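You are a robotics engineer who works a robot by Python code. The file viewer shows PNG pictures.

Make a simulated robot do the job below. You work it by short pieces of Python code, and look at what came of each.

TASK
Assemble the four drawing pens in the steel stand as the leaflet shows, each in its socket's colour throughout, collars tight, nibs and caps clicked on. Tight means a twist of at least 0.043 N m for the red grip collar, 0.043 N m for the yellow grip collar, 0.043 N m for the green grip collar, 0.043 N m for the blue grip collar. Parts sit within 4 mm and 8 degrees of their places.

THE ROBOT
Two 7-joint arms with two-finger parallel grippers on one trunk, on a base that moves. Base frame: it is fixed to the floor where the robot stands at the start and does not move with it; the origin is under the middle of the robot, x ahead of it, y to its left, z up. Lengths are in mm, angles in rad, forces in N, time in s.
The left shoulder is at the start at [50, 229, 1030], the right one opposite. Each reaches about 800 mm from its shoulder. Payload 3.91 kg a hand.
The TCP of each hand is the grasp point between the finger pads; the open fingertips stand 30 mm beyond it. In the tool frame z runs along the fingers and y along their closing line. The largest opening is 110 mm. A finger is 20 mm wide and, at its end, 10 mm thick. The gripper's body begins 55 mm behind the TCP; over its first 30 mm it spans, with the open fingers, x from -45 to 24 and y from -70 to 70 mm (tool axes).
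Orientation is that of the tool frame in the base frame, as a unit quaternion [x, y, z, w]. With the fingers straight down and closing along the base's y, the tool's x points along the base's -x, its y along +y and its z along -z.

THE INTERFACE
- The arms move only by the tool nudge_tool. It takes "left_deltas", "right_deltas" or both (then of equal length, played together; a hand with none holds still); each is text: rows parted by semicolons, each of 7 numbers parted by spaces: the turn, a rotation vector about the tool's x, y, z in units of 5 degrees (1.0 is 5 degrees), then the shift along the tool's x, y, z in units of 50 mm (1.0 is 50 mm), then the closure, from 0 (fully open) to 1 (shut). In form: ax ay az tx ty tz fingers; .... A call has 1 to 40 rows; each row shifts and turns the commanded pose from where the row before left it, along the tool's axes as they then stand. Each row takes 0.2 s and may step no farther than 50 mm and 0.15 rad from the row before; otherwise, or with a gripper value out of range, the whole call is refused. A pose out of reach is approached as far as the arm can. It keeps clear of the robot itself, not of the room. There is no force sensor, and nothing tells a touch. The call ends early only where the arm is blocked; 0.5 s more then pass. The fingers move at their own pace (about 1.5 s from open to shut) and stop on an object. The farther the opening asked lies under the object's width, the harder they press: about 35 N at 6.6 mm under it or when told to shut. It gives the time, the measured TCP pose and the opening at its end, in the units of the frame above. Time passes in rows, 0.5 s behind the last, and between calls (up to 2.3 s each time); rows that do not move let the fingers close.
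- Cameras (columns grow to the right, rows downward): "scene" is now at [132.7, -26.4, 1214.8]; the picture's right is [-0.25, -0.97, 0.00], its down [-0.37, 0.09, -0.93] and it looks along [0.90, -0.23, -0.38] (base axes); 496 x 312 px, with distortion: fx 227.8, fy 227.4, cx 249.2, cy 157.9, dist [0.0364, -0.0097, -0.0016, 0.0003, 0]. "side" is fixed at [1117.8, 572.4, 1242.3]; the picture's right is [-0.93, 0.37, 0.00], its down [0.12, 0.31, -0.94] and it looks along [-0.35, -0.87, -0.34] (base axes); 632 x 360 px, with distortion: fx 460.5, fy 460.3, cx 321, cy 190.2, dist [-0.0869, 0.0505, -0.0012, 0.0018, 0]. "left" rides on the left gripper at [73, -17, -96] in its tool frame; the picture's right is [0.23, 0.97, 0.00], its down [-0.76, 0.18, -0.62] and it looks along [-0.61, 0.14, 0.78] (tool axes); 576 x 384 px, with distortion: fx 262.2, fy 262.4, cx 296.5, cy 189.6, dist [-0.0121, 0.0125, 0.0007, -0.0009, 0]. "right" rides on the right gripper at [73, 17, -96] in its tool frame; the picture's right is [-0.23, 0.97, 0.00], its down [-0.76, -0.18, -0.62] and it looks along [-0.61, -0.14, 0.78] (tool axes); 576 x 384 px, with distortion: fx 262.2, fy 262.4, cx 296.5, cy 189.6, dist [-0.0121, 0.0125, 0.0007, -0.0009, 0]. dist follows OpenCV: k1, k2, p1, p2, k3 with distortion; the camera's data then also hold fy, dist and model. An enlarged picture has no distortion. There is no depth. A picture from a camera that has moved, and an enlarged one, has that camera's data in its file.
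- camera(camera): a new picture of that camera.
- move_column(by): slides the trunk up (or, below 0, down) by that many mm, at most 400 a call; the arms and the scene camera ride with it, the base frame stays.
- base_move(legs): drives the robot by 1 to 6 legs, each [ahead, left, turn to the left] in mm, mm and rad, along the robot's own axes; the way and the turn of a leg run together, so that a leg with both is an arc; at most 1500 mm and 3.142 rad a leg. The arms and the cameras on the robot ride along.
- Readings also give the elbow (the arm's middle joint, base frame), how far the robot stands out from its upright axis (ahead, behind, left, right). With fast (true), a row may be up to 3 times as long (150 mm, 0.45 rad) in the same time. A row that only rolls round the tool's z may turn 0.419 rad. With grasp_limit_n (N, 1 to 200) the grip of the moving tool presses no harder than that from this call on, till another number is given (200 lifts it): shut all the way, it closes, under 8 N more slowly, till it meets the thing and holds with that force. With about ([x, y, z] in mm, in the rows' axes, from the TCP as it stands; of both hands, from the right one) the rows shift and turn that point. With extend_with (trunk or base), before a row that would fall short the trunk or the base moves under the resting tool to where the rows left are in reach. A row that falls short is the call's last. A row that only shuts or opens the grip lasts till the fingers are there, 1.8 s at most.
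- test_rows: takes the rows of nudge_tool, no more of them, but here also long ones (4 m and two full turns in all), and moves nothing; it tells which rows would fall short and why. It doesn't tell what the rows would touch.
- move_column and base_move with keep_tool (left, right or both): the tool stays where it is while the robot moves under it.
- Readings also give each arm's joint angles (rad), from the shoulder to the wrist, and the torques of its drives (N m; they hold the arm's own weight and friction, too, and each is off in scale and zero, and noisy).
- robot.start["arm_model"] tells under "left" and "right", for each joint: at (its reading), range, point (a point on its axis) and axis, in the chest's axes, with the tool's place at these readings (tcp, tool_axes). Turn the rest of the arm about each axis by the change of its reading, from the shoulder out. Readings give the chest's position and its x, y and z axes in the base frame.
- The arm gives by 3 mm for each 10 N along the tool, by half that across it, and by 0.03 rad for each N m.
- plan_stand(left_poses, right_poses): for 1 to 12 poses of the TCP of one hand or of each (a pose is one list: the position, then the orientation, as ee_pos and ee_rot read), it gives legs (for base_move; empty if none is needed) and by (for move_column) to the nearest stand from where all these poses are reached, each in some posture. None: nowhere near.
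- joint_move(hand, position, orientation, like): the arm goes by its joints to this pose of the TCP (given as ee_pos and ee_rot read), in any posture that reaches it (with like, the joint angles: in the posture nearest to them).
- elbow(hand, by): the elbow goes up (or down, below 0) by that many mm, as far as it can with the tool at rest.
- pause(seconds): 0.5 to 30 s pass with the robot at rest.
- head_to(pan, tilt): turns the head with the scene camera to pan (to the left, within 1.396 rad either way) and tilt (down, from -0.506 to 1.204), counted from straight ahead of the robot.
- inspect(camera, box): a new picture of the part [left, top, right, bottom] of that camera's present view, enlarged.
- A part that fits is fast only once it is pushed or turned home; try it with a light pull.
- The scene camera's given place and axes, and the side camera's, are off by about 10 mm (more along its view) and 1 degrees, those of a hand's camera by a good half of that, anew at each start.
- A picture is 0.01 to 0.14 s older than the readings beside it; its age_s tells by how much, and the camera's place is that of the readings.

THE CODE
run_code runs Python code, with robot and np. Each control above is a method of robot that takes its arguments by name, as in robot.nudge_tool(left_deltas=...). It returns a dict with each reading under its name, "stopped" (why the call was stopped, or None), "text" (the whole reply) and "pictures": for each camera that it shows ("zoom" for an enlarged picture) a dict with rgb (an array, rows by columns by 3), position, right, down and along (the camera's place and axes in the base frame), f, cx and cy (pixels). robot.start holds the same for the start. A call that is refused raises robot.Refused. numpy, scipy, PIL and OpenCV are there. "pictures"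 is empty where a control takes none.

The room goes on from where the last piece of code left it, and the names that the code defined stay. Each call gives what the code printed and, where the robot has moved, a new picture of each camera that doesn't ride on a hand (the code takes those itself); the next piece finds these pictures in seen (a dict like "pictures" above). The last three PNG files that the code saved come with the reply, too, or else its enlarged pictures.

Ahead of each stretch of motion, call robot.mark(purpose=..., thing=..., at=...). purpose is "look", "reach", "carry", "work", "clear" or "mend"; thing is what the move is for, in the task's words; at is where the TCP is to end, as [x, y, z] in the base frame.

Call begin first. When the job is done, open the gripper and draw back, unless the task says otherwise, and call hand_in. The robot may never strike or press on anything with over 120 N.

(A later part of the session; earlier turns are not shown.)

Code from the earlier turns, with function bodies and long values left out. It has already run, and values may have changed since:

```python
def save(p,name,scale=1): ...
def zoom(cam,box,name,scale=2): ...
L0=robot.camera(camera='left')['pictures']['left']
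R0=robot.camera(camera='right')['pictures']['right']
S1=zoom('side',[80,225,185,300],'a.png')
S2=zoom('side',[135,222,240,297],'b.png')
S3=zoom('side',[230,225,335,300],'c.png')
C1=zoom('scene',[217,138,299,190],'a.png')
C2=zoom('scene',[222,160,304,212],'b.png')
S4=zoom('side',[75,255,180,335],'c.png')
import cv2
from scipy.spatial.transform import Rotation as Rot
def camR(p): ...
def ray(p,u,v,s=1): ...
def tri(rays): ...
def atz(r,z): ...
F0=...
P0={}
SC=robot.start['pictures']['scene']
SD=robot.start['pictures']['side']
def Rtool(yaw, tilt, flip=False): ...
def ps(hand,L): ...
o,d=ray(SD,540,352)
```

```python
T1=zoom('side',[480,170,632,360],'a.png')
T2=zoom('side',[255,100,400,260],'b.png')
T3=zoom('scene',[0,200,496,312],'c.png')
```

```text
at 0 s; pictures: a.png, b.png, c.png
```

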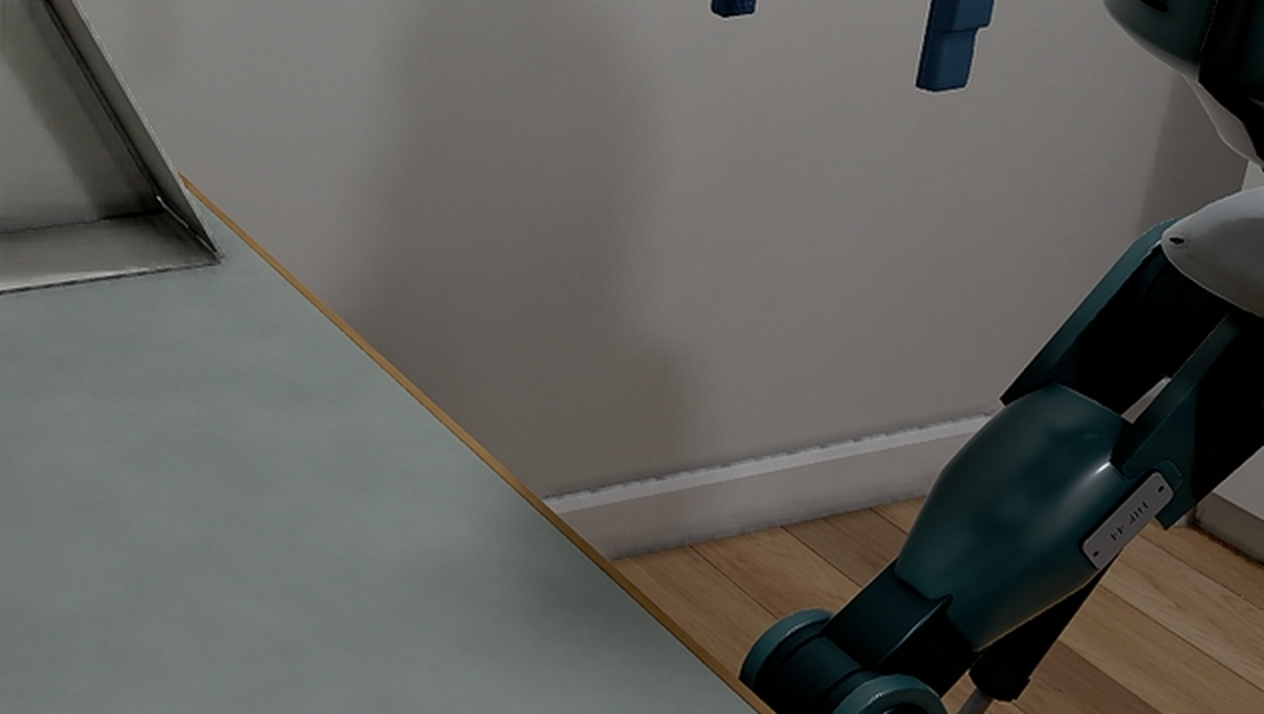

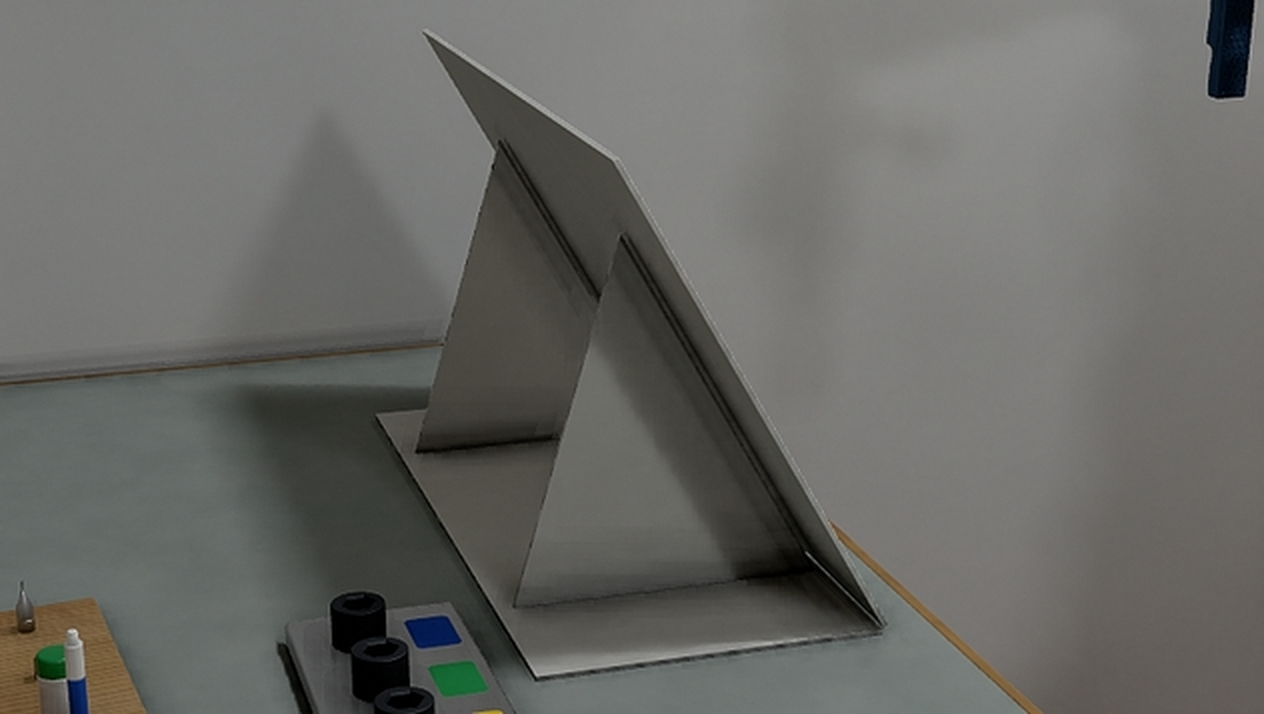

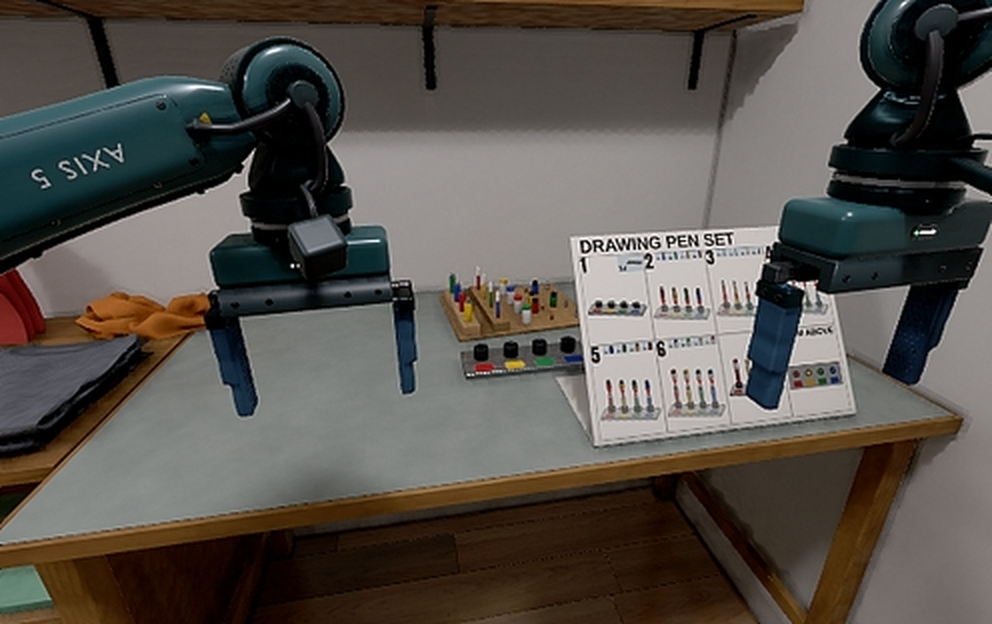

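```python
def aty(r,y): o,d=r; return o+d*(y-o[1])/d[1]
for n,uv,y in [('fork far top',(1168,220),-60),('fork far low',(1002,400),-60),('fork near top',(1230,315),60),('fork near low',(1112,462),60),('bulge',(945,470),-45),('knee far',(785,650),-45),('knee near',(885,715),45),('hipcover',(1162,240),0),('chest',(1105,10),0)]:
    print(n,[aty(ray(T1,*uv,2),y*k) for k in (0.7,1,1.3)])
for n,uv in dict(a=(200,195),b=(550,512),c=(760,700)).items(): print(atz(ray(T1,*uv,2),770))
print('fin base',atz(ray(T2,515,606,2),773),'base corner',atz(ray(T2,537,678,2),773),'far',atz(ray(T2,376,415,2),773),'front',atz(ray(T2,885,628,2),773))
print('fin top',aty(ray(T2,621,235,2),-385),'TL',aty(ray(T2,618,159,2),-297),'TR',aty(ray(T2,424,30,2),-740))
print('wall',[atz(ray(S1,*uv,2),770) for uv in [(250,10),(10,580)]])
AM=robot.start['arm_model']['left']
q_at=np.array(AM['at']);PT=np.array(AM['point']);AX=np.array(AM['axis']);AX/=np.linalg.norm(AX,axis=1)[:,None];RNG=np.array(AM['range'])
TCP0=np.array(AM['tcp']);TA=np.array(AM['tool_axes']).T
def fk(q):
    R=np.eye(3);t=np.zeros(3);pts=[];axs=[]
    for i in range(7):
        pts.append(R@PT[i]+t);axs.append(R@AX[i])
        Ri=Rot.from_rotvec(AX[i]*(q[i]-q_at[i])).as_matrix()
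        t=R@(PT[i]-Ri@PT[i])+t;R=R@Ri
    return R@TCP0+t,R@TA,np.array(pts),np.array(axs)
for q4 in (0.035,0.2,0.4,0.6,0.8,1.0,2.0,2.3,2.5):
    q=q_at.copy();q[3]=q4;p,R,pts,_=fk(q);print(q4,np.linalg.norm(pts[5]-pts[1]))
```

```text
fork far top [array([ 78.19, -42.  , 805.48]), array([ 47.73, -60.  , 792.68]), array([ 17.28, -78.  , 779.88])]
fork far low [array([194.21, -42.  , 702.56]), array([167.15, -60.  , 686.75]), array([140.09, -78.  , 670.93])]
fork near top [array([143.4 ,  42.  , 792.73]), array([176.47,  60.  , 807.98]), array([209.53,  78.  , 823.24])]
fork near low [array([214.7 ,  42.  , 712.66]), array([245.35,  60.  , 730.63]), array([276.  ,  78.  , 748.61])]
bulge [array([247.22, -31.5 , 671.15]), array([227.76, -45.  , 658.38]), array([208.3 , -58.5 , 645.61])]
knee far [array([354.64, -31.5 , 569.86]), array([337.58, -45.  , 554.83]), array([320.51, -58.5 , 539.8 ])]
knee near [array([343.07,  31.5 , 567.43]), array([362.41,  45.  , 584.27]), array([381.74,  58.5 , 601.11])]
hipcover [array([150.03,   0.  , 822.65]), array([150.03,   0.  , 822.65]), array([150.03,   0.  , 822.65])]
chest [array([246.82,   0.  , 974.89]), array([246.82,   0.  , 974.89]), array([246.82,   0.  , 974.89])]
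[ 581.46 -373.12  770.  ]
[607.64  28.24 770.  ]
[615.82 168.17 770.  ]
fin base [ 790.8  -369.58  773.  ] base corner [ 808.61 -286.72  773.  ] far [ 777.16 -687.8   773.  ] front [ 620.22 -272.15  773.  ]
fin top [ 723.71 -385.    967.37] TL [ 761.57 -297.   1029.43] TR [ 719.76 -740.   1020.14]
wall [array([1268.81, -627.02,  770.  ]), array([1294.26, -324.65,  770.  ])]
0.035 610.5703210707898
0.2 610.9115129898112
0.4 605.757093754843
0.6 594.5518225525564
0.8 577.4077558052456
1.0 554.4963549653406
2.0 363.3300484320337
2.3 285.8284928093503
2.5 230.49994947541168
at 0 s; pictures: none, as the robot has not moved
```

```python
def mkrows(p0,R0,poses):
    # poses: list of (p,R,closure)
    out=[];p=np.array(p0,float);R=R0
    for pn,Rn,c in poses:
        a=(R.inv()*Rn).as_rotvec()/np.radians(5); t=R.inv().apply(np.array(pn)-p)/50
        out.append(' '.join('%.5f'%v for v in list(a)+list(t))+' %.4f'%c); p=np.array(pn,float);R=Rn
    return '; '.join(out)
st=robot.start
pL=np.array(st['left_ee_pos']);RL=Rot.from_quat(st['left_ee_rot'])
print('leg floor',atz(ray(L0,740,180,2),0),'leg top',atz(ray(T3,100,555,2),740),'right leg',atz(ray(R0,400,210,2),0),atz(ray(R0,980,118,2),0))
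def torob(stand,p,R):
    Z=Rot.from_euler('z',-stand[2],degrees=True)
    return Z.apply(np.array(p,float)-[stand[0],stand[1],0]),Z*R
def trystand(stand,seq):
    poses=[torob(stand,p,R)+(0,) for p,R in seq]
    r=robot.test_rows(left_deltas=mkrows(pL,RL,poses)); return r
stand=(432,-175,-65)
V=lambda yaw,t=0:Rtool(yaw,t)
seq=[([1033,-188,950],V(0)),([1033,-188,845],V(0)),([1033,-188,920],V(0)),([896,-186,920],V(-5)),([896,-186,845],V(-5)),([896,-186,920],V(-5)),([1212,-185,920],V(0)),([1212,-185,845],V(0)),([1213,-249,870],V(0)),([1213,-314,830],V(0)),([1198,-394,820],V(0)),([1218,-435,810],V(-25,15)),([1100,-400,920],V(-25,15)),([883,-353,920],V(-30)),([883,-353,845],V(-30))]
r=trystand(stand,seq);print(r['text'])
```

```text
leg floor [689.6 386.8   0. ] leg top [625.78 323.24 740.  ] right leg [ 608.3  -830.95    0.  ] [696.96 399.65   0.  ]
every row is in reach
at 0 s; pictures: scene, side
```

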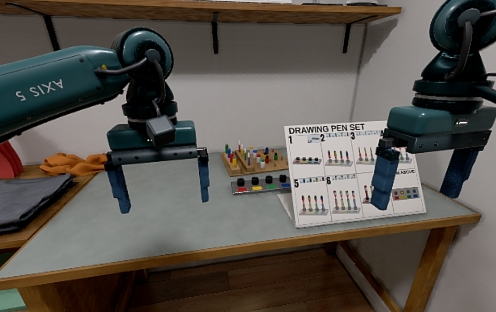

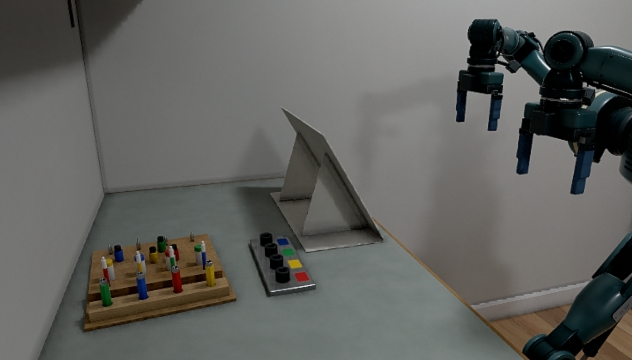

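```python
from scipy.spatial.transform import Slerp
class S: pass
S.p=np.array(st['left_ee_pos'],float); S.R=Rot.from_quat(st['left_ee_rot']); S.w=110.0; S.last=st; S.log=[]
def meas(r=None):
    r=r or S.last; return np.array(r['left_ee_pos'],float),Rot.from_quat(r['left_ee_rot'])
def plan(wps,vmax=35,amax=14,wmax=0.13,blend=30,vend=0):
    # wps: list of (p,R,w); returns rows' poses on a path with rounded corners and eased ends
    P=[S.p]+[np.array(w[0],float) for w in wps];Rs=[S.R]+[w[1] for w in wps];W=[S.w]+[w[2] for w in wps]
    n=len(P);sl=Slerp(np.arange(n),Rot.concatenate(Rs))
    L=[np.linalg.norm(P[i+1]-P[i]) for i in range(n-1)]
    us=np.linspace(0,n-1,400*(n-1)+1)
    lin=lambda u:np.array([np.interp(u,np.arange(n),[p[k] for p in P]) for k in range(3)]).T
    X=lin(us)
    for i in range(1,n-1):
        b=min(blend,L[i-1]*.5,L[i]*.5)
        if b<0.5: continue
        u0=i-b/L[i-1];u1=i+b/L[i];A,B=lin(np.array([u0,u1]))
        m=(us>=u0)&(us<=u1);t=np.where(us[m]<i,.5*(us[m]-u0)/(i-u0),.5+.5*(us[m]-i)/(u1-i))[:,None]
        X[m]=(1-t)**2*A+2*t*(1-t)*P[i]+t**2*B
    RR=sl(us);vm=np.array([(w[3] if len(w)>3 else vmax) for w in wps])[np.minimum(us[:-1].astype(int),n-2)]
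    ds=np.maximum(np.linalg.norm(np.diff(X,axis=0),axis=1),(RR[:-1].inv()*RR[1:]).magnitude()/wmax*vm)+1e-9
    v=np.r_[vm,vm[-1]].astype(float);v[0]=0;v[-1]=vend
    for i in range(1,len(v)): v[i]=min(v[i],np.sqrt(v[i-1]**2+2*amax*ds[i-1]))
    for i in range(len(v)-2,-1,-1): v[i]=min(v[i],np.sqrt(v[i+1]**2+2*amax*ds[i]))
    T=np.r_[0,np.cumsum(2*ds/(v[:-1]+v[1:]+1e-12))];N=max(1,int(np.ceil(T[-1])))
    uu=np.interp(np.linspace(0,T[-1],N+1)[1:],T,us)
    out=[]
    for u in uu:
        k=min(int(np.ceil(u-1e-9)),n-1)
        out.append((np.array([np.interp(u,us,X[:,j]) for j in range(3)]),sl([min(u,n-1)])[0],1-W[max(k,1)]/110))
    return out
def send(poses,quiet=False,**kw):
    for i in range(0,len(poses),40):
        ch=poses[i:i+40]
        r=robot.nudge_tool(left_deltas=mkrows(S.p,S.R,ch),**kw)
        S.p,S.R,S.w=np.array(ch[-1][0],float),ch[-1][1],110*(1-ch[-1][2]);S.last=r
        p,R=meas();S.log.append((S.p.copy(),S.R,r))
        if not quiet: print('t%.1f cmd'%r['clock'],S.p,'meas-cmd',p-S.p,'rot(deg)',np.degrees((R*S.R.inv()).as_rotvec()),'open',r['left_opening'],'rows',len(ch))
        if r['stopped']:
            print('STOPPED',r['text']); raise RuntimeError('stopped')
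    return r
def go(wps,quiet=False,kw={},**k): return send(plan(wps,**k),quiet,**kw)
def test(wps,**k): return robot.test_rows(left_deltas=mkrows(S.p,S.R,plan(wps,**k)[:40]))['text']
def mark(purpose,thing,at): robot.mark(purpose=purpose,thing=thing,at=[float(round(v,1)) for v in at])
def joints(): r=S.last; print('q',r['left_joint angles'],'tau',r['left_joint torques'],'elbow',r['left_elbow'],'chest',r['chest position'])
PIC={}
def shot(cam,box,name=None,key=None,scale=2):
    r=robot.inspect(camera=cam,box=[float(b) for b in box]) if box is not None else robot.camera(camera=cam)
    z=dict(r['pictures']['zoom' if box is not None else cam]); z['cam']=cam; z['tp'],z['tR']=meas(); z['w']=S.last['left_opening']
    if name: save(z,name,scale)
    if key: PIC[key]=z
    return z
for z,c in ((S1,'side'),(S2,'side'),(S3,'side'),(S4,'side'),(C1,'scene0'),(C2,'scene0')): z['cam']=c
z=shot('left',[90,100,234,196],'a.png','f110a'); z=shot('left',[330,150,474,246],'b.png','f110b')
print(robot.camera(camera='left').keys())
stand=(432,-175,-65)
pr,Rr=torob(stand,[925,-190,985],V(3)); print(pr)
print(test([(pr,Rr,38)]))
```

```text
dict_keys(['stopped', 'text', 'taken', 'pictures'])
[221.95 440.47 985.  ]
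left hand would fall short: row 13, 14, 15, 16, 17 (row 13: joint 6 at its end (1 is at the shoulder); short by 4.0 mm and 0.017 rad; another posture of the arm reaches the last pose; with extend_with the robot looks for a place from which the rows are in reach)
at 0 s; pictures: scene, side, a.png, b.png
```

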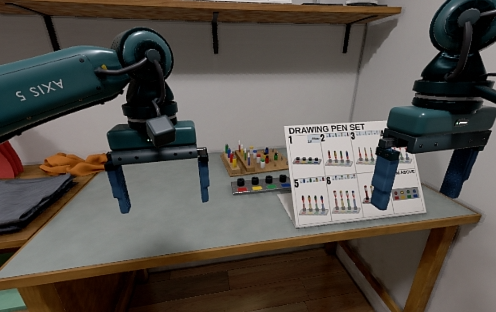

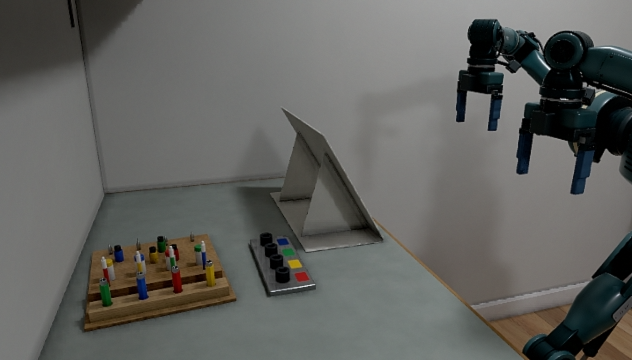

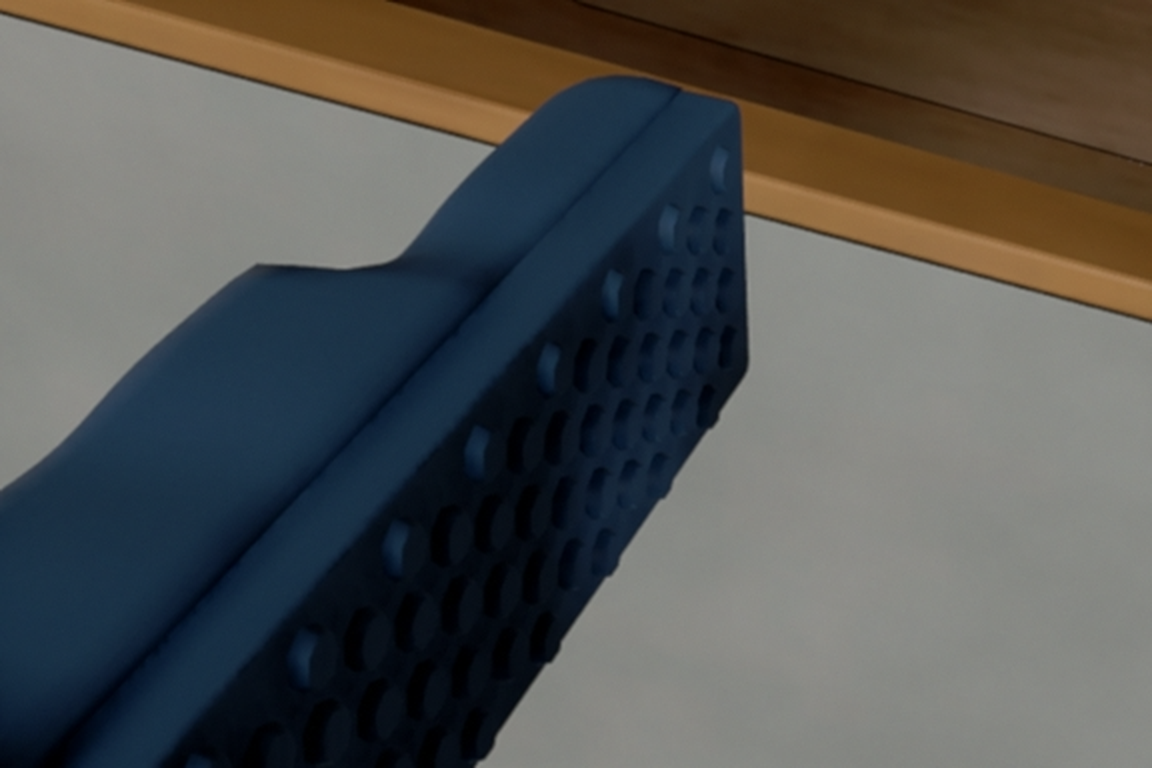

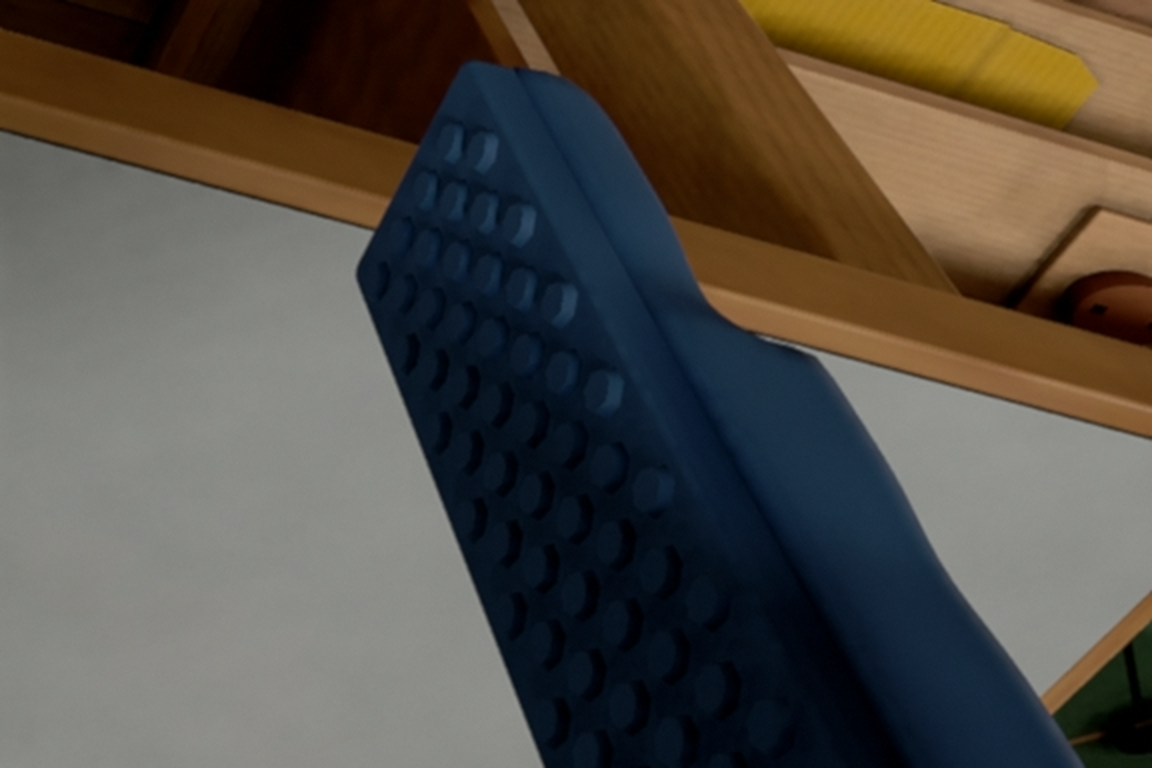

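```python
def jac(q):
    p,R,pts,axs=fk(q);return np.vstack([np.cross(axs,p-pts).T/200,axs.T]),p,R,pts
def ik(q,p,R,elbow_z=None,it=60):
    q=np.array(q,float)
    for _ in range(it):
        J,pp,RR,pts=jac(q)
        e=np.r_[(p-pp)/200,(R*Rot.from_matrix(RR).inv()).as_rotvec()]
        if elbow_z is not None:
            _,_,_,axs=fk(q);Je=np.r_[np.cross(axs[:3],pts[3]-pts[:3])[:,2],0,0,0,0]/200
            J=np.vstack([J,Je*.3]);e=np.r_[e,.3*(elbow_z-pts[3][2])/200]
        dq=J.T@np.linalg.solve(J@J.T+1e-4*np.eye(len(e)),e);q+=dq*min(1,.2/(abs(dq).max()+1e-9))
    return q,np.linalg.norm(e[:3])*200
def toworld(stand,p): return Rot.from_euler('z',stand[2],degrees=True).apply(p)+[stand[0],stand[1],1030]
def chestpose(stand,p,R):
    pr,Rr=torob(stand,p,R);return pr-[0,0,1030],Rr
for ez in (1130,1180,1230):
    q=q_at.copy()
    pr,Rr=chestpose(stand,[925,-190,985],V(3))
    for t in np.linspace(0,1,10):
        q,e=ik(q,TCP0*(1-t)+pr*t,Slerp([0,1],Rot.concatenate([Rot.from_matrix(TA),Rr]))(t),102*(1-t)+(ez-1030)*t,20)
    print('start',ez,q,e,toworld(stand,fk(q)[2][3]))
    pp,RRp=pr,Rr
    for p,R in seq:
        pr,Rr=chestpose(stand,p,R)
        for t in np.linspace(0,1,10): q,e=ik(q,pp*(1-t)+pr*t,Slerp([0,1],Rot.concatenate([RRp,Rr]))(t),None,6)
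        pp,RRp=pr,Rr
        print('  ',p,q,round(e,1),toworld(stand,fk(q)[2][3]))
```

```text
start 1130 [ 4.12  1.01 -3.79  2.21 -1.09  1.69 -1.7 ] 2.756502900250385e-13 [ 853.43   98.57 1130.  ]
   [1033, -188, 950] [ 4.05  1.14 -3.93  1.87 -1.27  1.64 -2.02] 0.0 [ 886.41   73.12 1112.8 ]
   [1033, -188, 845] [ 4.01  1.16 -4.23  1.94 -1.39  1.32 -2.  ] 0.0 [ 892.82   68.42 1105.81]
   [1033, -188, 920] [ 4.05  1.14 -4.03  1.9  -1.3   1.55 -2.02] 0.0 [ 885.89   74.24 1111.55]
   [896, -186, 920] [ 4.15  0.95 -4.02  2.41 -1.2   1.48 -1.78] 0.0 [ 841.01  108.99 1129.49]
   [896, -186, 845] [ 4.08  1.   -4.27  2.45 -1.44  1.25 -1.73] 0.0 [ 856.22   97.62 1126.64]
   [896, -186, 920] [ 4.15  0.95 -4.02  2.41 -1.2   1.48 -1.78] 0.0 [ 841.08  109.01 1129.31]
   [1212, -185, 920] [ 4.14  1.74 -3.62  0.95 -1.97  1.93 -2.58] 0.0 [ 961.91  -49.96 1011.89]
   [1212, -185, 845] [ 3.83  1.67 -3.67  1.   -1.73  1.67 -2.53] 0.0 [ 955.98  -29.41 1009.48]
   [1213, -249, 870] [ 4.16  1.89 -3.69  0.9  -2.03  1.84 -2.51] 0.0 [966.88 -91.71 988.66]
   [1213, -314, 830] [ 4.26  2.08 -3.75  0.73 -2.14  1.76 -2.5 ] 0.0 [ 965.15 -149.99  974.47]
   [1198, -394, 820] [ 4.44  2.31 -3.83  0.48 -2.26  1.69 -2.49] 0.0 [ 951.27 -223.89  985.64]
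   [1218, -435, 810] [ 4.34  2.29 -3.85  0.65 -2.26  1.45 -2.79] 0.0 [ 950.96 -213.81  966.2 ]
   [1100, -400, 920] [ 4.18  2.   -3.73  1.49 -2.06  1.86 -2.35] 0.0 [ 966.26 -122.8   974.28]
   [883, -353, 920] [ 4.03  1.96 -3.62  2.13 -1.55  2.08 -1.71] 0.0 [ 963.46 -102.84  963.84]
   [883, -353, 845] [ 3.8   1.89 -3.66  2.17 -1.69  1.85 -1.76] 0.0 [957.96 -72.83 955.58]
start 1180 [ 3.93  0.85 -3.74  2.21 -1.    1.52 -1.8 ] 2.31335954426011e-13 [ 824.71   93.44 1180.  ]
   [1033, -188, 950] [ 3.83  1.03 -3.85  1.87 -1.16  1.5  -2.07] 0.0 [ 872.83   66.06 1154.62]
   [1033, -188, 845] [ 3.8   1.11 -4.11  1.94 -1.31  1.21 -2.03] 0.0 [ 890.48   57.16 1135.  ]
   [1033, -188, 920] [ 3.83  1.05 -3.94  1.9  -1.2   1.42 -2.06] 0.0 [ 876.27   65.58 1149.32]
   [896, -186, 920] [ 3.96  0.85 -3.94  2.41 -1.13  1.33 -1.85] 0.0 [ 823.64   99.02 1172.81]
   [896, -186, 845] [ 3.88  0.94 -4.16  2.45 -1.39  1.12 -1.75] 0.0 [ 851.36   82.25 1163.33]
   [896, -186, 920] [ 3.96  0.85 -3.94  2.41 -1.13  1.33 -1.85] 0.0 [ 823.57   98.97 1172.98]
   [1212, -185, 920] [ 4.02  1.8  -3.37  0.95 -2.11  1.99 -2.62] 0.0 [962.95 -60.14 996.92]
   [1212, -185, 845] [ 3.61  1.77 -3.26  1.   -1.92  1.77 -2.56] 0.0 [955.33 -37.41 982.62]
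   [1213, -249, 870] [ 4.08  1.96 -3.45  0.9  -2.19  1.9  -2.55] 0.0 [ 965.28 -102.5   972.93]
   [1213, -314, 830] [ 4.21  2.13 -3.55  0.73 -2.31  1.81 -2.54] 0.0 [ 961.87 -158.88  962.77]
   [1198, -394, 820] [ 4.4   2.34 -3.64  0.48 -2.43  1.72 -2.52] 0.0 [ 948.26 -229.4   979.28]
   [1218, -435, 810] [ 4.3   2.33 -3.67  0.65 -2.41  1.49 -2.83] 0.0 [ 946.45 -220.54  956.46]
   [1100, -400, 920] [ 4.07  2.1  -3.51  1.49 -2.2   1.95 -2.41] 0.0 [ 959.97 -139.92  948.51]
   [883, -353, 920] [ 3.86  2.2  -3.32  2.13 -1.69  2.34 -1.72] 0.0 [ 943.69 -143.04  903.49]
   [883, -353, 845] [ 3.58  2.16 -3.3   2.17 -1.87  2.14 -1.83] 0.0 [ 931.36 -100.28  879.42]
start 1230 [ 3.77  0.68 -3.74  2.21 -0.88  1.34 -1.93] 2.2659518661927756e-13 [ 792.46   74.24 1230.  ]
   [1033, -188, 950] [ 3.63  0.89 -3.83  1.87 -1.02  1.33 -2.16] 0.0 [ 855.98   47.35 1200.7 ]
   [1033, -188, 845] [ 3.56  1.02 -4.01  1.94 -1.19  1.07 -2.08] 0.0 [ 886.36   36.18 1171.56]
   [1033, -188, 920] [ 3.62  0.92 -3.88  1.9  -1.07  1.26 -2.14] 0.0 [ 863.38   45.83 1193.44]
   [896, -186, 920] [ 3.77  0.71 -3.89  2.41 -1.03  1.16 -1.94] 0.0 [ 801.22   76.72 1221.39]
   [896, -186, 845] [ 3.64  0.83 -4.05  2.45 -1.31  0.93 -1.8 ] 0.0 [ 842.62   52.96 1209.53]
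   [896, -186, 920] [ 3.77  0.71 -3.89  2.41 -1.03  1.15 -1.94] 0.0 [ 800.87   76.3  1222.08]
   [1212, -185, 920] [ 2.85  1.26 -3.12  0.95 -1.16  1.52 -2.58] 0.0 [ 947.68  -41.83 1116.25]
   [1212, -185, 845] [ 2.72  1.34 -3.1   1.   -1.17  1.37 -2.57] 0.0 [ 954.13  -39.66 1087.76]
   [1213, -249, 870] [ 2.4   1.16 -2.91  0.9  -0.98  1.36 -2.54] 0.0 [ 959.14  -96.38 1111.64]
   [1213, -314, 830] [ 2.03  1.   -2.76  0.73 -0.79  1.29 -2.55] 0.0 [ 962.81 -162.86 1090.46]
   [1198, -394, 820] [ 1.8   0.8  -2.65  0.48 -0.66  1.34 -2.53] 0.0 [ 949.53 -233.04 1062.53]
   [1218, -435, 810] [ 1.84  0.8  -2.66  0.65 -0.8   1.   -2.81] 0.0 [ 949.05 -230.61 1073.16]
   [1100, -400, 920] [ 2.64  0.89 -3.01  1.49 -1.1   1.04 -2.34] 0.0 [ 925.01 -123.55 1193.13]
   [883, -353, 920] [ 2.96  0.84 -3.04  2.13 -0.98  1.12 -2.  ] 0.0 [ 892.8   -78.06 1231.33]
   [883, -353, 845] [ 2.76  0.84 -3.08  2.17 -1.15  0.9  -1.91] 0.0 [ 910.21 -113.46 1214.7 ]
at 0 s; pictures: none, as the robot has not moved
```

```python
print('cabinet',[atz(ray(T1,*uv,2),0) for uv in [(1197,528),(1262,560),(615,560),(925,497)]])
def chestpose(stand,p,R,H=1140):
    pr,Rr=torob(stand,p,R);return pr-[0,0,H],Rr
def toworld(stand,p,H=1140): return Rot.from_euler('z',stand[2],degrees=True).apply(p)+[stand[0],stand[1],H]
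stand=(425,-150,-72)
seq=[([1033,-188,920],V(0)),([1033,-188,845],V(0)),([1033,-188,900],V(0)),([896,-186,900],V(-5)),([896,-186,845],V(-5)),([896,-186,930],V(-5)),([1212,-185,900],V(0)),([1212,-185,845],V(0)),([1213,-249,920],V(0)),([1213,-249,870],V(0)),([1213,-314,830],V(0)),([1198,-394,820],V(-15,10)),([1218,-435,810],V(-20,20)),([1100,-400,920],V(-20,20)),([883,-353,930],V(-5)),([883,-353,845],V(-5)),([896,-186,930],V(-5))]
for ez in (None,1060):
    q=q_at.copy()
    pr,Rr=chestpose(stand,[925,-190,965],V(3))
    for t in np.linspace(0,1,20):
        q,e=ik(q,TCP0*(1-t)+pr*t,Slerp([0,1],Rot.concatenate([Rot.from_matrix(TA),Rr]))(t),None if ez is None else 102*(1-t)+(ez-1140)*min(1,2*t),20)
    print('start',ez,q,round(e,1),toworld(stand,fk(q)[2][3]))
    pp,RRp=pr,Rr
    for p,R in seq:
        pr,Rr=chestpose(stand,p,R)
        for t in np.linspace(0,1,10): q,e=ik(q,pp*(1-t)+pr*t,Slerp([0,1],Rot.concatenate([RRp,Rr]))(t),None,6)
        pp,RRp=pr,Rr
        print('  ',p,q,round(e,1),toworld(stand,fk(q)[2][3]))
def trystand(stand,seq,dz):
    poses=[torob(stand,np.array(p)-[0,0,dz],R)+(0,) for p,R in seq]
    return robot.test_rows(left_deltas=mkrows(pL,RL,poses))['text']
print(trystand(stand,[([925,-190,965],V(3))]+seq,110))
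```

```text
cabinet [array([-955.96, -527.77,    0.  ]), array([-963.28, -453.52,    0.  ]), array([-230.76, -747.6 ,    0.  ]), array([-697.13, -705.06,    0.  ])]
start None [ 1.7   2.16 -1.59  2.34 -1.56  1.69 -1.65] 0.0 [ 866.46  102.79 1119.34]
   [1033, -188, 920] [ 1.68  2.04 -1.73  1.93 -1.64  1.53 -1.99] 0.0 [ 891.88   77.2  1123.  ]
   [1033, -188, 845] [ 1.66  1.99 -1.96  1.87 -1.7   1.28 -1.98] 0.0 [ 900.29   67.13 1122.8 ]
   [1033, -188, 900] [ 1.68  2.04 -1.79  1.92 -1.66  1.47 -1.99] 0.0 [ 892.91   76.01 1122.96]
   [896, -186, 900] [ 1.63  2.19 -1.83  2.43 -1.75  1.47 -1.72] 0.0 [ 858.3   110.33 1124.52]
   [896, -186, 845] [ 1.61  2.13 -2.04  2.37 -1.91  1.29 -1.68] 0.0 [ 870.3    99.7  1125.19]
   [896, -186, 930] [ 1.66  2.2  -1.71  2.45 -1.65  1.57 -1.72] 0.0 [ 856.14  112.03 1123.07]
   [1212, -185, 900] [ 1.68  1.62 -1.87  0.96 -1.47  1.41 -2.55] 0.0 [ 955.06  -35.38 1134.71]
   [1212, -185, 845] [ 1.56  1.56 -2.01  0.9  -1.28  1.23 -2.59] 0.0 [ 959.78  -52.7  1131.35]
   [1213, -249, 920] [ 1.72  1.47 -1.88  0.88 -1.46  1.46 -2.48] 0.0 [ 965.5   -81.24 1141.73]
   [1213, -249, 870] [ 1.58  1.43 -1.94  0.84 -1.32  1.31 -2.51] 0.0 [ 966.92  -92.67 1133.54]
   [1213, -314, 830] [ 1.4   1.16 -1.95  0.55 -1.14  1.24 -2.56] 0.0 [ 964.2  -170.61 1109.12]
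   [1198, -394, 820] [ 1.45  1.09 -1.99  0.72 -1.3   1.04 -2.54] 0.0 [ 960.46 -192.96 1112.2 ]
   [1218, -435, 810] [ 1.38  0.98 -1.98  0.6  -1.34  0.87 -2.58] 0.0 [ 950.39 -223.34 1097.41]
   [1100, -400, 920] [ 1.9   1.43 -2.07  1.58 -1.85  1.23 -2.02] 0.0 [ 966.57  -90.59 1150.5 ]
   [883, -353, 930] [ 1.95  1.52 -2.03  2.17 -1.6   1.49 -1.32] 0.0 [ 962.41  -63.95 1144.09]
   [883, -353, 845] [ 1.78  1.45 -2.17  2.11 -1.76  1.23 -1.29] 0.0 [ 965.86  -83.7  1140.08]
   [896, -186, 930] [ 1.86  2.23 -1.82  2.45 -1.7   1.69 -1.74] 0.0 [ 852.41  109.57 1085.98]
start 1060 [-1.08  0.96  1.35  2.34 -1.64  1.9  -1.65] 0.0 [ 866.59   89.26 1060.  ]
   [1033, -188, 920] [-1.09  1.05  1.22  1.93 -1.76  1.71 -2.02] 0.0 [ 886.86   71.9  1071.15]
   [1033, -188, 845] [-1.1   1.05  0.99  1.87 -1.84  1.48 -2.02] 0.0 [ 885.47   72.04 1067.08]
   [1033, -188, 900] [-1.1   1.05  1.16  1.92 -1.78  1.65 -2.02] 0.0 [ 885.39   73.2  1070.04]
   [896, -186, 900] [-1.16  0.87  1.13  2.43 -1.83  1.69 -1.77] 0.0 [ 843.83  108.4  1057.98]
   [896, -186, 845] [-1.17  0.87  0.92  2.37 -1.99  1.53 -1.78] 0.0 [ 842.36  109.08 1056.63]
   [896, -186, 930] [-1.14  0.89  1.25  2.45 -1.73  1.79 -1.75] 0.0 [ 848.87  104.57 1058.64]
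   [1212, -185, 900] [-1.07  1.51  0.93  0.96 -1.51  1.44 -2.55] 0.0 [ 954.61  -34.46 1128.6 ]
   [1212, -185, 845] [-1.22  1.59  0.75  0.9  -1.26  1.22 -2.59] 0.0 [ 960.05  -53.62 1133.29]
   [1213, -249, 920] [-1.09  1.7   0.84  0.88 -1.36  1.41 -2.49] 0.0 [ 965.58  -83.67 1153.03]
   [1213, -249, 870] [-1.27  1.74  0.8   0.84 -1.2   1.25 -2.53] 0.0 [ 967.5   -98.43 1146.38]
   [1213, -314, 830] [-1.61  2.01  0.84  0.55 -0.9   1.19 -2.59] 0.0 [ 963.73 -179.86 1121.35]
   [1198, -394, 820] [-1.55  2.09  0.8   0.72 -1.05  0.96 -2.58] 0.0 [ 958.51 -205.61 1129.37]
   [1218, -435, 810] [-1.65  2.2   0.82  0.6  -1.07  0.79 -2.62] 0.0 [ 948.05 -234.88 1111.51]
   [1100, -400, 920] [-0.78  1.8   0.48  1.58 -1.73  1.11 -1.99] 0.0 [ 964.39  -99.57 1184.91]
   [883, -353, 930] [-0.62  1.66  0.51  2.17 -1.58  1.44 -1.32] 0.0 [ 962.13  -65.65 1160.06]
   [883, -353, 845] [-0.87  1.79  0.41  2.11 -1.7   1.1  -1.27] 0.0 [ 965.76  -99.74 1174.42]
   [896, -186, 930] [-0.87  0.82  1.12  2.45 -1.8   1.98 -1.79] 0.0 [ 839.99   86.63 1006.19]
every row is in reach
at 0 s; pictures: scene, side
```

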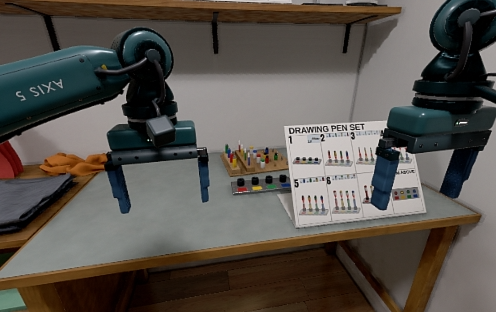

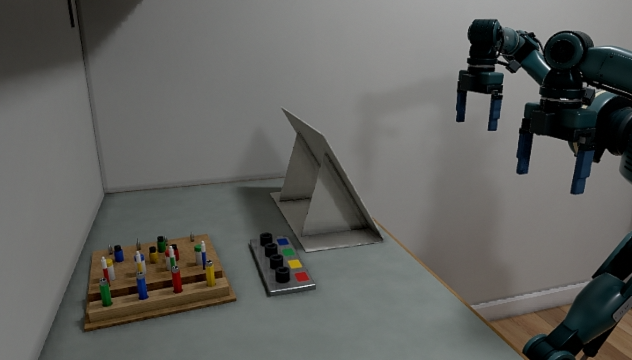

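```python
stand=(418,-142,-72)
pr,Rr=torob(stand,[925,-190,965],V(3))
mark('reach','pen barrels in the rack',pr)
r=robot.move_column(by=110); print(r['text']); S.last=r
S.p,S.R=meas()
print(test([(pr,Rr,38)]))
z=zoom('scene',[330,140,440,215],'a.png')
```

```text
clock: 1.9
left_ee_pos: [480.4, 23.7, 1143.4]
left_ee_rot: [-0.001, 1.0, 0.0, 0.0]
left_opening: 110.1
left_joint angles: [1.902, 0.206, -1.421, 1.267, -1.314, 1.868, -2.016]
left_joint torques: [16.68, 1.25, 5.39, -0.51, 0.14, -0.06, -0.18]
left_elbow: [337.5, 272.6, 1238.4]
right_ee_pos: [357.2, -327.1, 1170.1]
right_ee_rot: [0.0, 1.0, 0.001, 0.0]
right_opening: 110.0
right_joint angles: [-0.171, 2.182, 0.564, 1.885, -0.888, 1.669, -2.562]
right_joint torques: [7.44, 8.67, 4.08, -3.71, 0.14, -0.05, 0.02]
right_elbow: [98.3, -476.7, 1319.7]
trunk travel left (down, up): [-360.0, 143.0]
robot x, y, heading: [-1.0, 2.7, 0.005]
stands out: [526.0, 295.0, 338.0, 551.0]
chest position: [-0.1, -0.6, 1136.5]
chest axes: [[1.0, 0.0, -0.0001], [0.0, 1.0, 0.0], [0.0001, 0.0, 1.0]]
head pan, tilt: [-0.251, 0.387]
every row is in reach
at 2 s; pictures: scene, side, a.png
```

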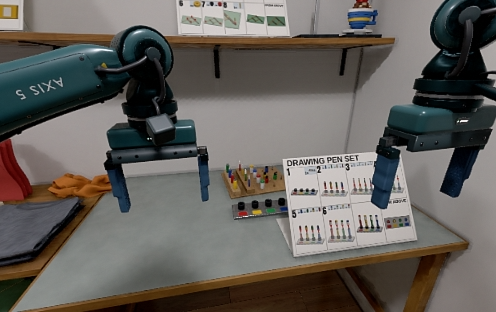

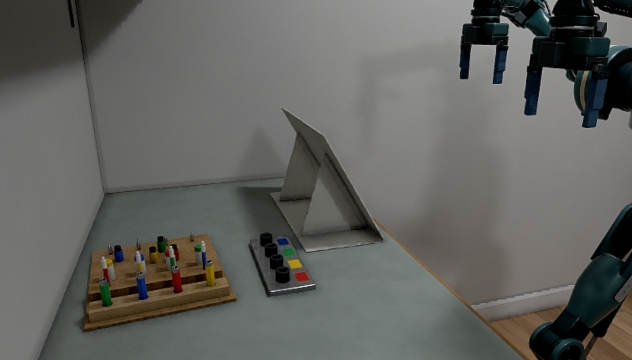

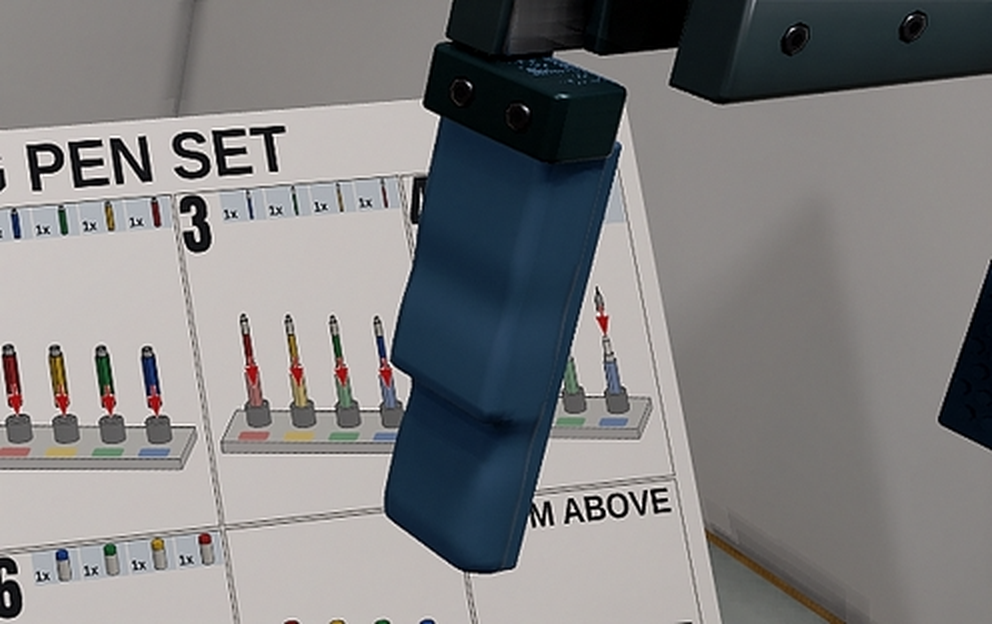

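```python
z=zoom('scene',[170,0,300,60],'a.png')
z=zoom('scene',[352,155,434,207],'b.png')
T4=zoom('side',[480,170,632,360],'c.png')
go([(pr,Rr,38)]); joints()
```

```text
t6.1 cmd [202.32 467.35 965.  ] meas-cmd [-0.72  0.05 -1.5 ] rot(deg) [-0.16  0.02 -0.11] open 38.2 rows 19
q [1.812, 2.126, -1.66, 2.306, -1.583, 1.74, -1.653] tau [1.12, -1.51, 4.37, 1.57, -0.02, -0.26, -0.19] elbow [-93.0, 504.2, 1103.9] chest [0.4, 0.1, 1139.5]
at 6 s; pictures: scene, side, a.png, b.png, c.png
```

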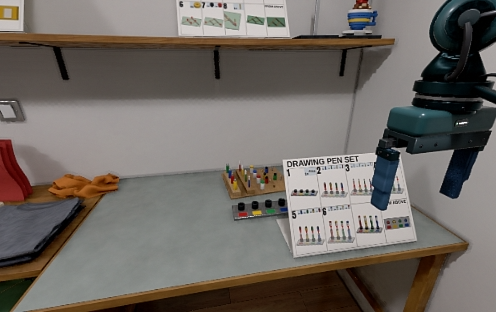

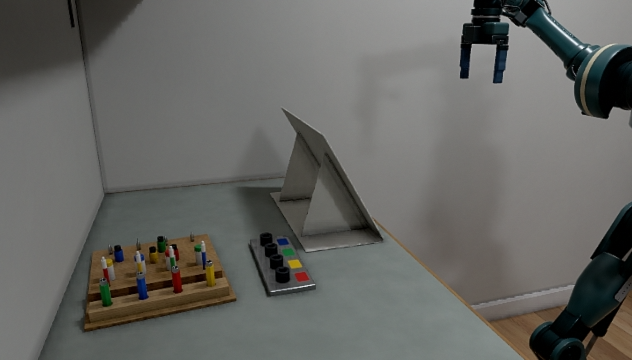

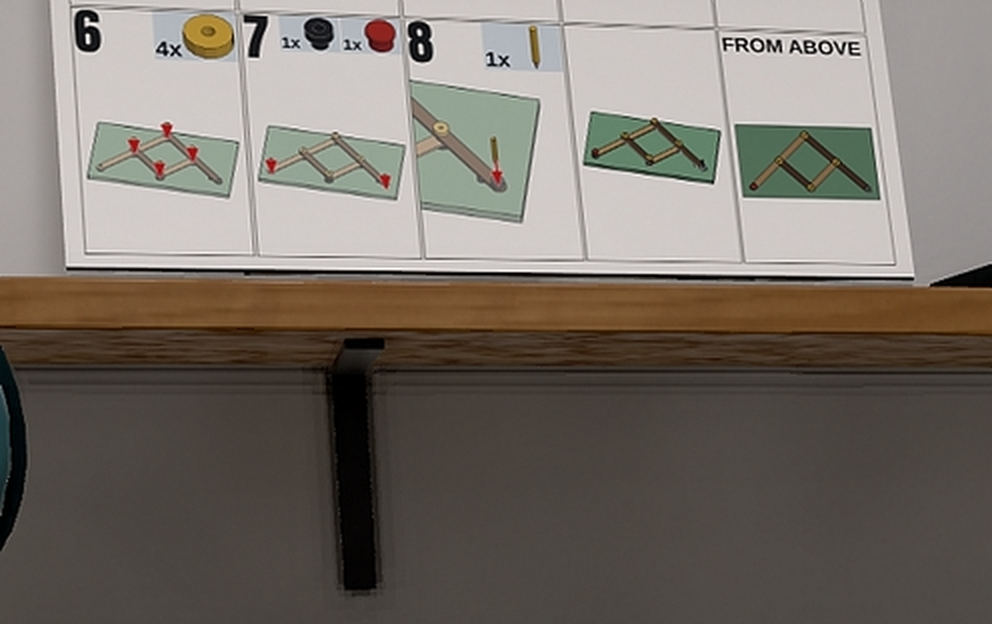

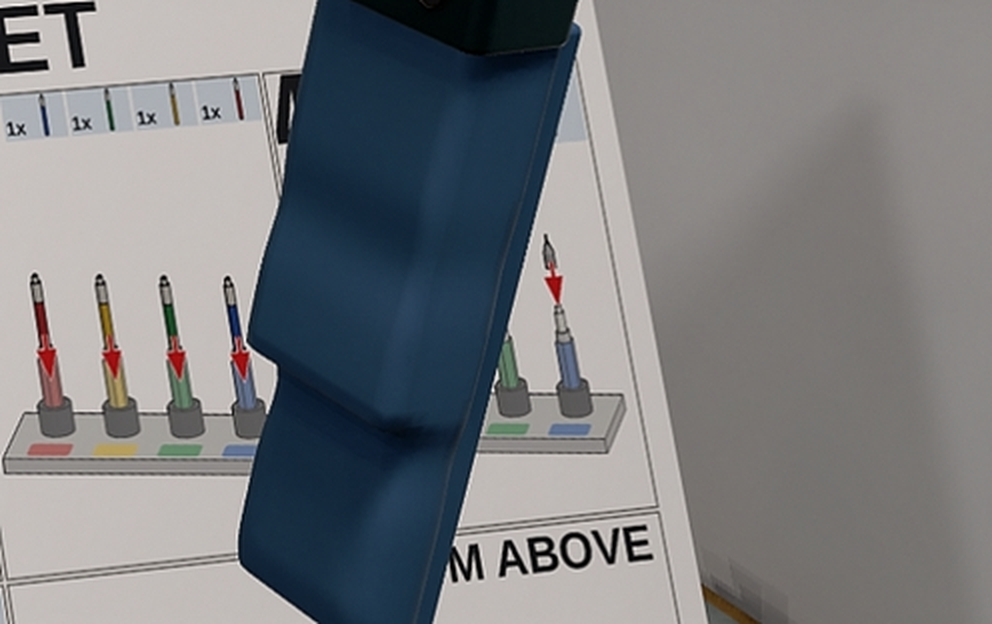

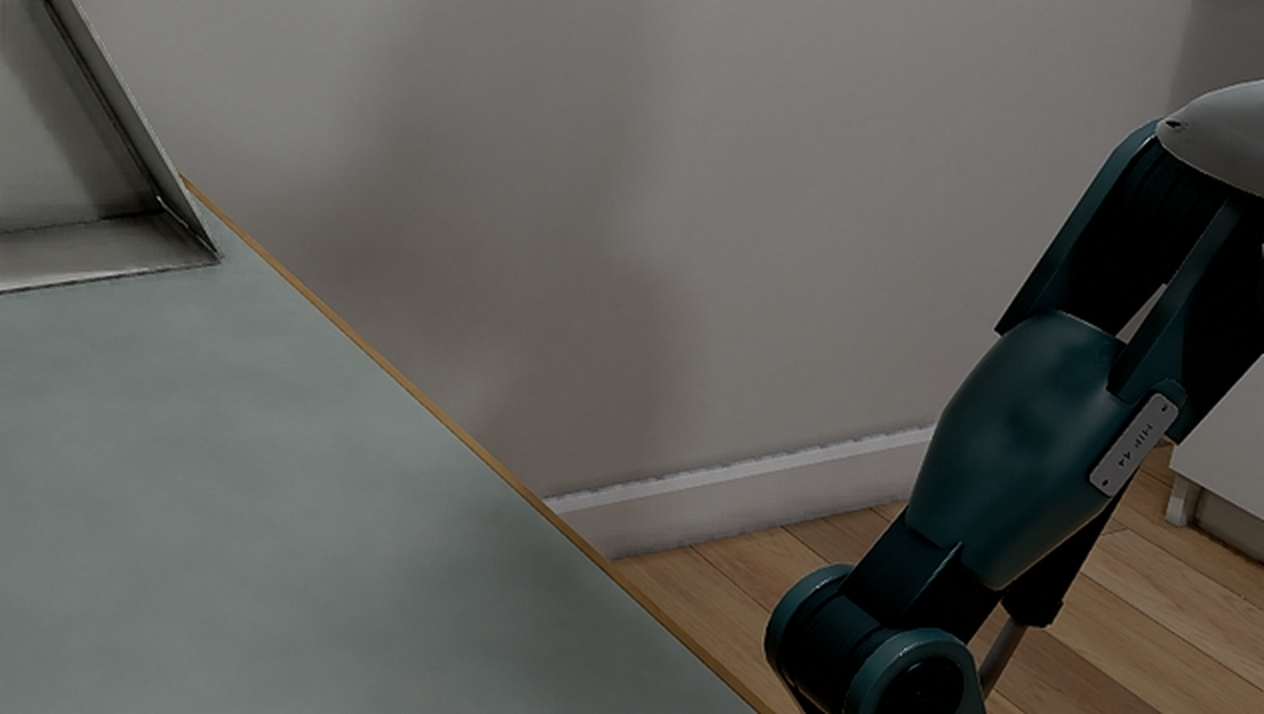

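```python
mark('reach','pen barrels in the rack',[925,-190,965])
r=robot.base_move(legs=[[0,0,float(np.radians(-72))]]); print(r['stopped'],r['robot x, y, heading'],r['left_ee_pos'],r['chest position'],r['chest axes'])
r=robot.head_to(pan=1.0,tilt=0.88); S.last=r; print(r['text'])
C=shot('scene',None,'a.png','scene_mid',2)
print({k:v for k,v in C.items() if k!='rgb'})
```

```text
None [-0.8, 2.8, -1.244] [508.8, -42.6, 963.9] [0.1, -0.0, 1139.5] [[0.3207, -0.9472, 0.0], [0.9472, 0.3207, 0.0002], [-0.0002, -0.0001, 1.0]]
clock: 11.2
left_ee_pos: [508.2, -42.3, 963.8]
left_ee_rot: [-0.032, 0.999, -0.001, -0.001]
left_opening: 38.2
left_joint angles: [1.812, 2.126, -1.66, 2.306, -1.585, 1.74, -1.651]
left_joint torques: [1.41, -1.97, 4.63, 1.24, 0.07, -0.16, -0.14]
left_elbow: [445.1, 248.8, 1103.6]
right_ee_pos: [-194.6, -442.2, 1170.8]
right_ee_rot: [0.582, 0.813, 0.0, 0.0]
right_opening: 110.0
right_joint angles: [-0.173, 2.18, 0.562, 1.89, -0.892, 1.663, -2.56]
right_joint torques: [6.75, 7.76, 3.78, -3.52, 0.07, -0.18, 0.0]
right_elbow: [-420.4, -246.1, 1321.9]
trunk travel left (down, up): [-360.0, 143.0]
robot x, y, heading: [-0.8, 2.8, -1.243]
stands out: [403.0, 295.0, 560.0, 552.0]
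chest position: [0.3, 0.1, 1139.5]
chest axes: [[0.322, -0.9468, 0.0], [0.9468, 0.322, 0.0], [0.0, 0.0, 1.0]]
head pan, tilt: [0.998, 0.881]
{'position': array([  93. ,  -48.6, 1276.4]), 'right': array([-0.24, -0.97,  0.  ]), 'down': array([-0.75,  0.19, -0.64]), 'along': array([ 0.62, -0.15, -0.77]), 'f': 227.8, 'cx': 249.2, 'cy': 157.9, 'fy': 227.4, 'dist': array([ 0.04, -0.01, -0.  ,  0.  ,  0.  ]), 'model': 'radial', 'age_s': 0.02, 'cam': 'scene', 'tp': array([508.2, -42.3, 963.8]), 'tR': Rotation.from_matrix(array([[-1.  , -0.06, -0.  ],
                            [-0.06,  1.  , -0.  ],
                            [ 0.  , -0.  , -1.  ]])), 'w': 38.2}
at 11 s; pictures: scene, side, a.png
```

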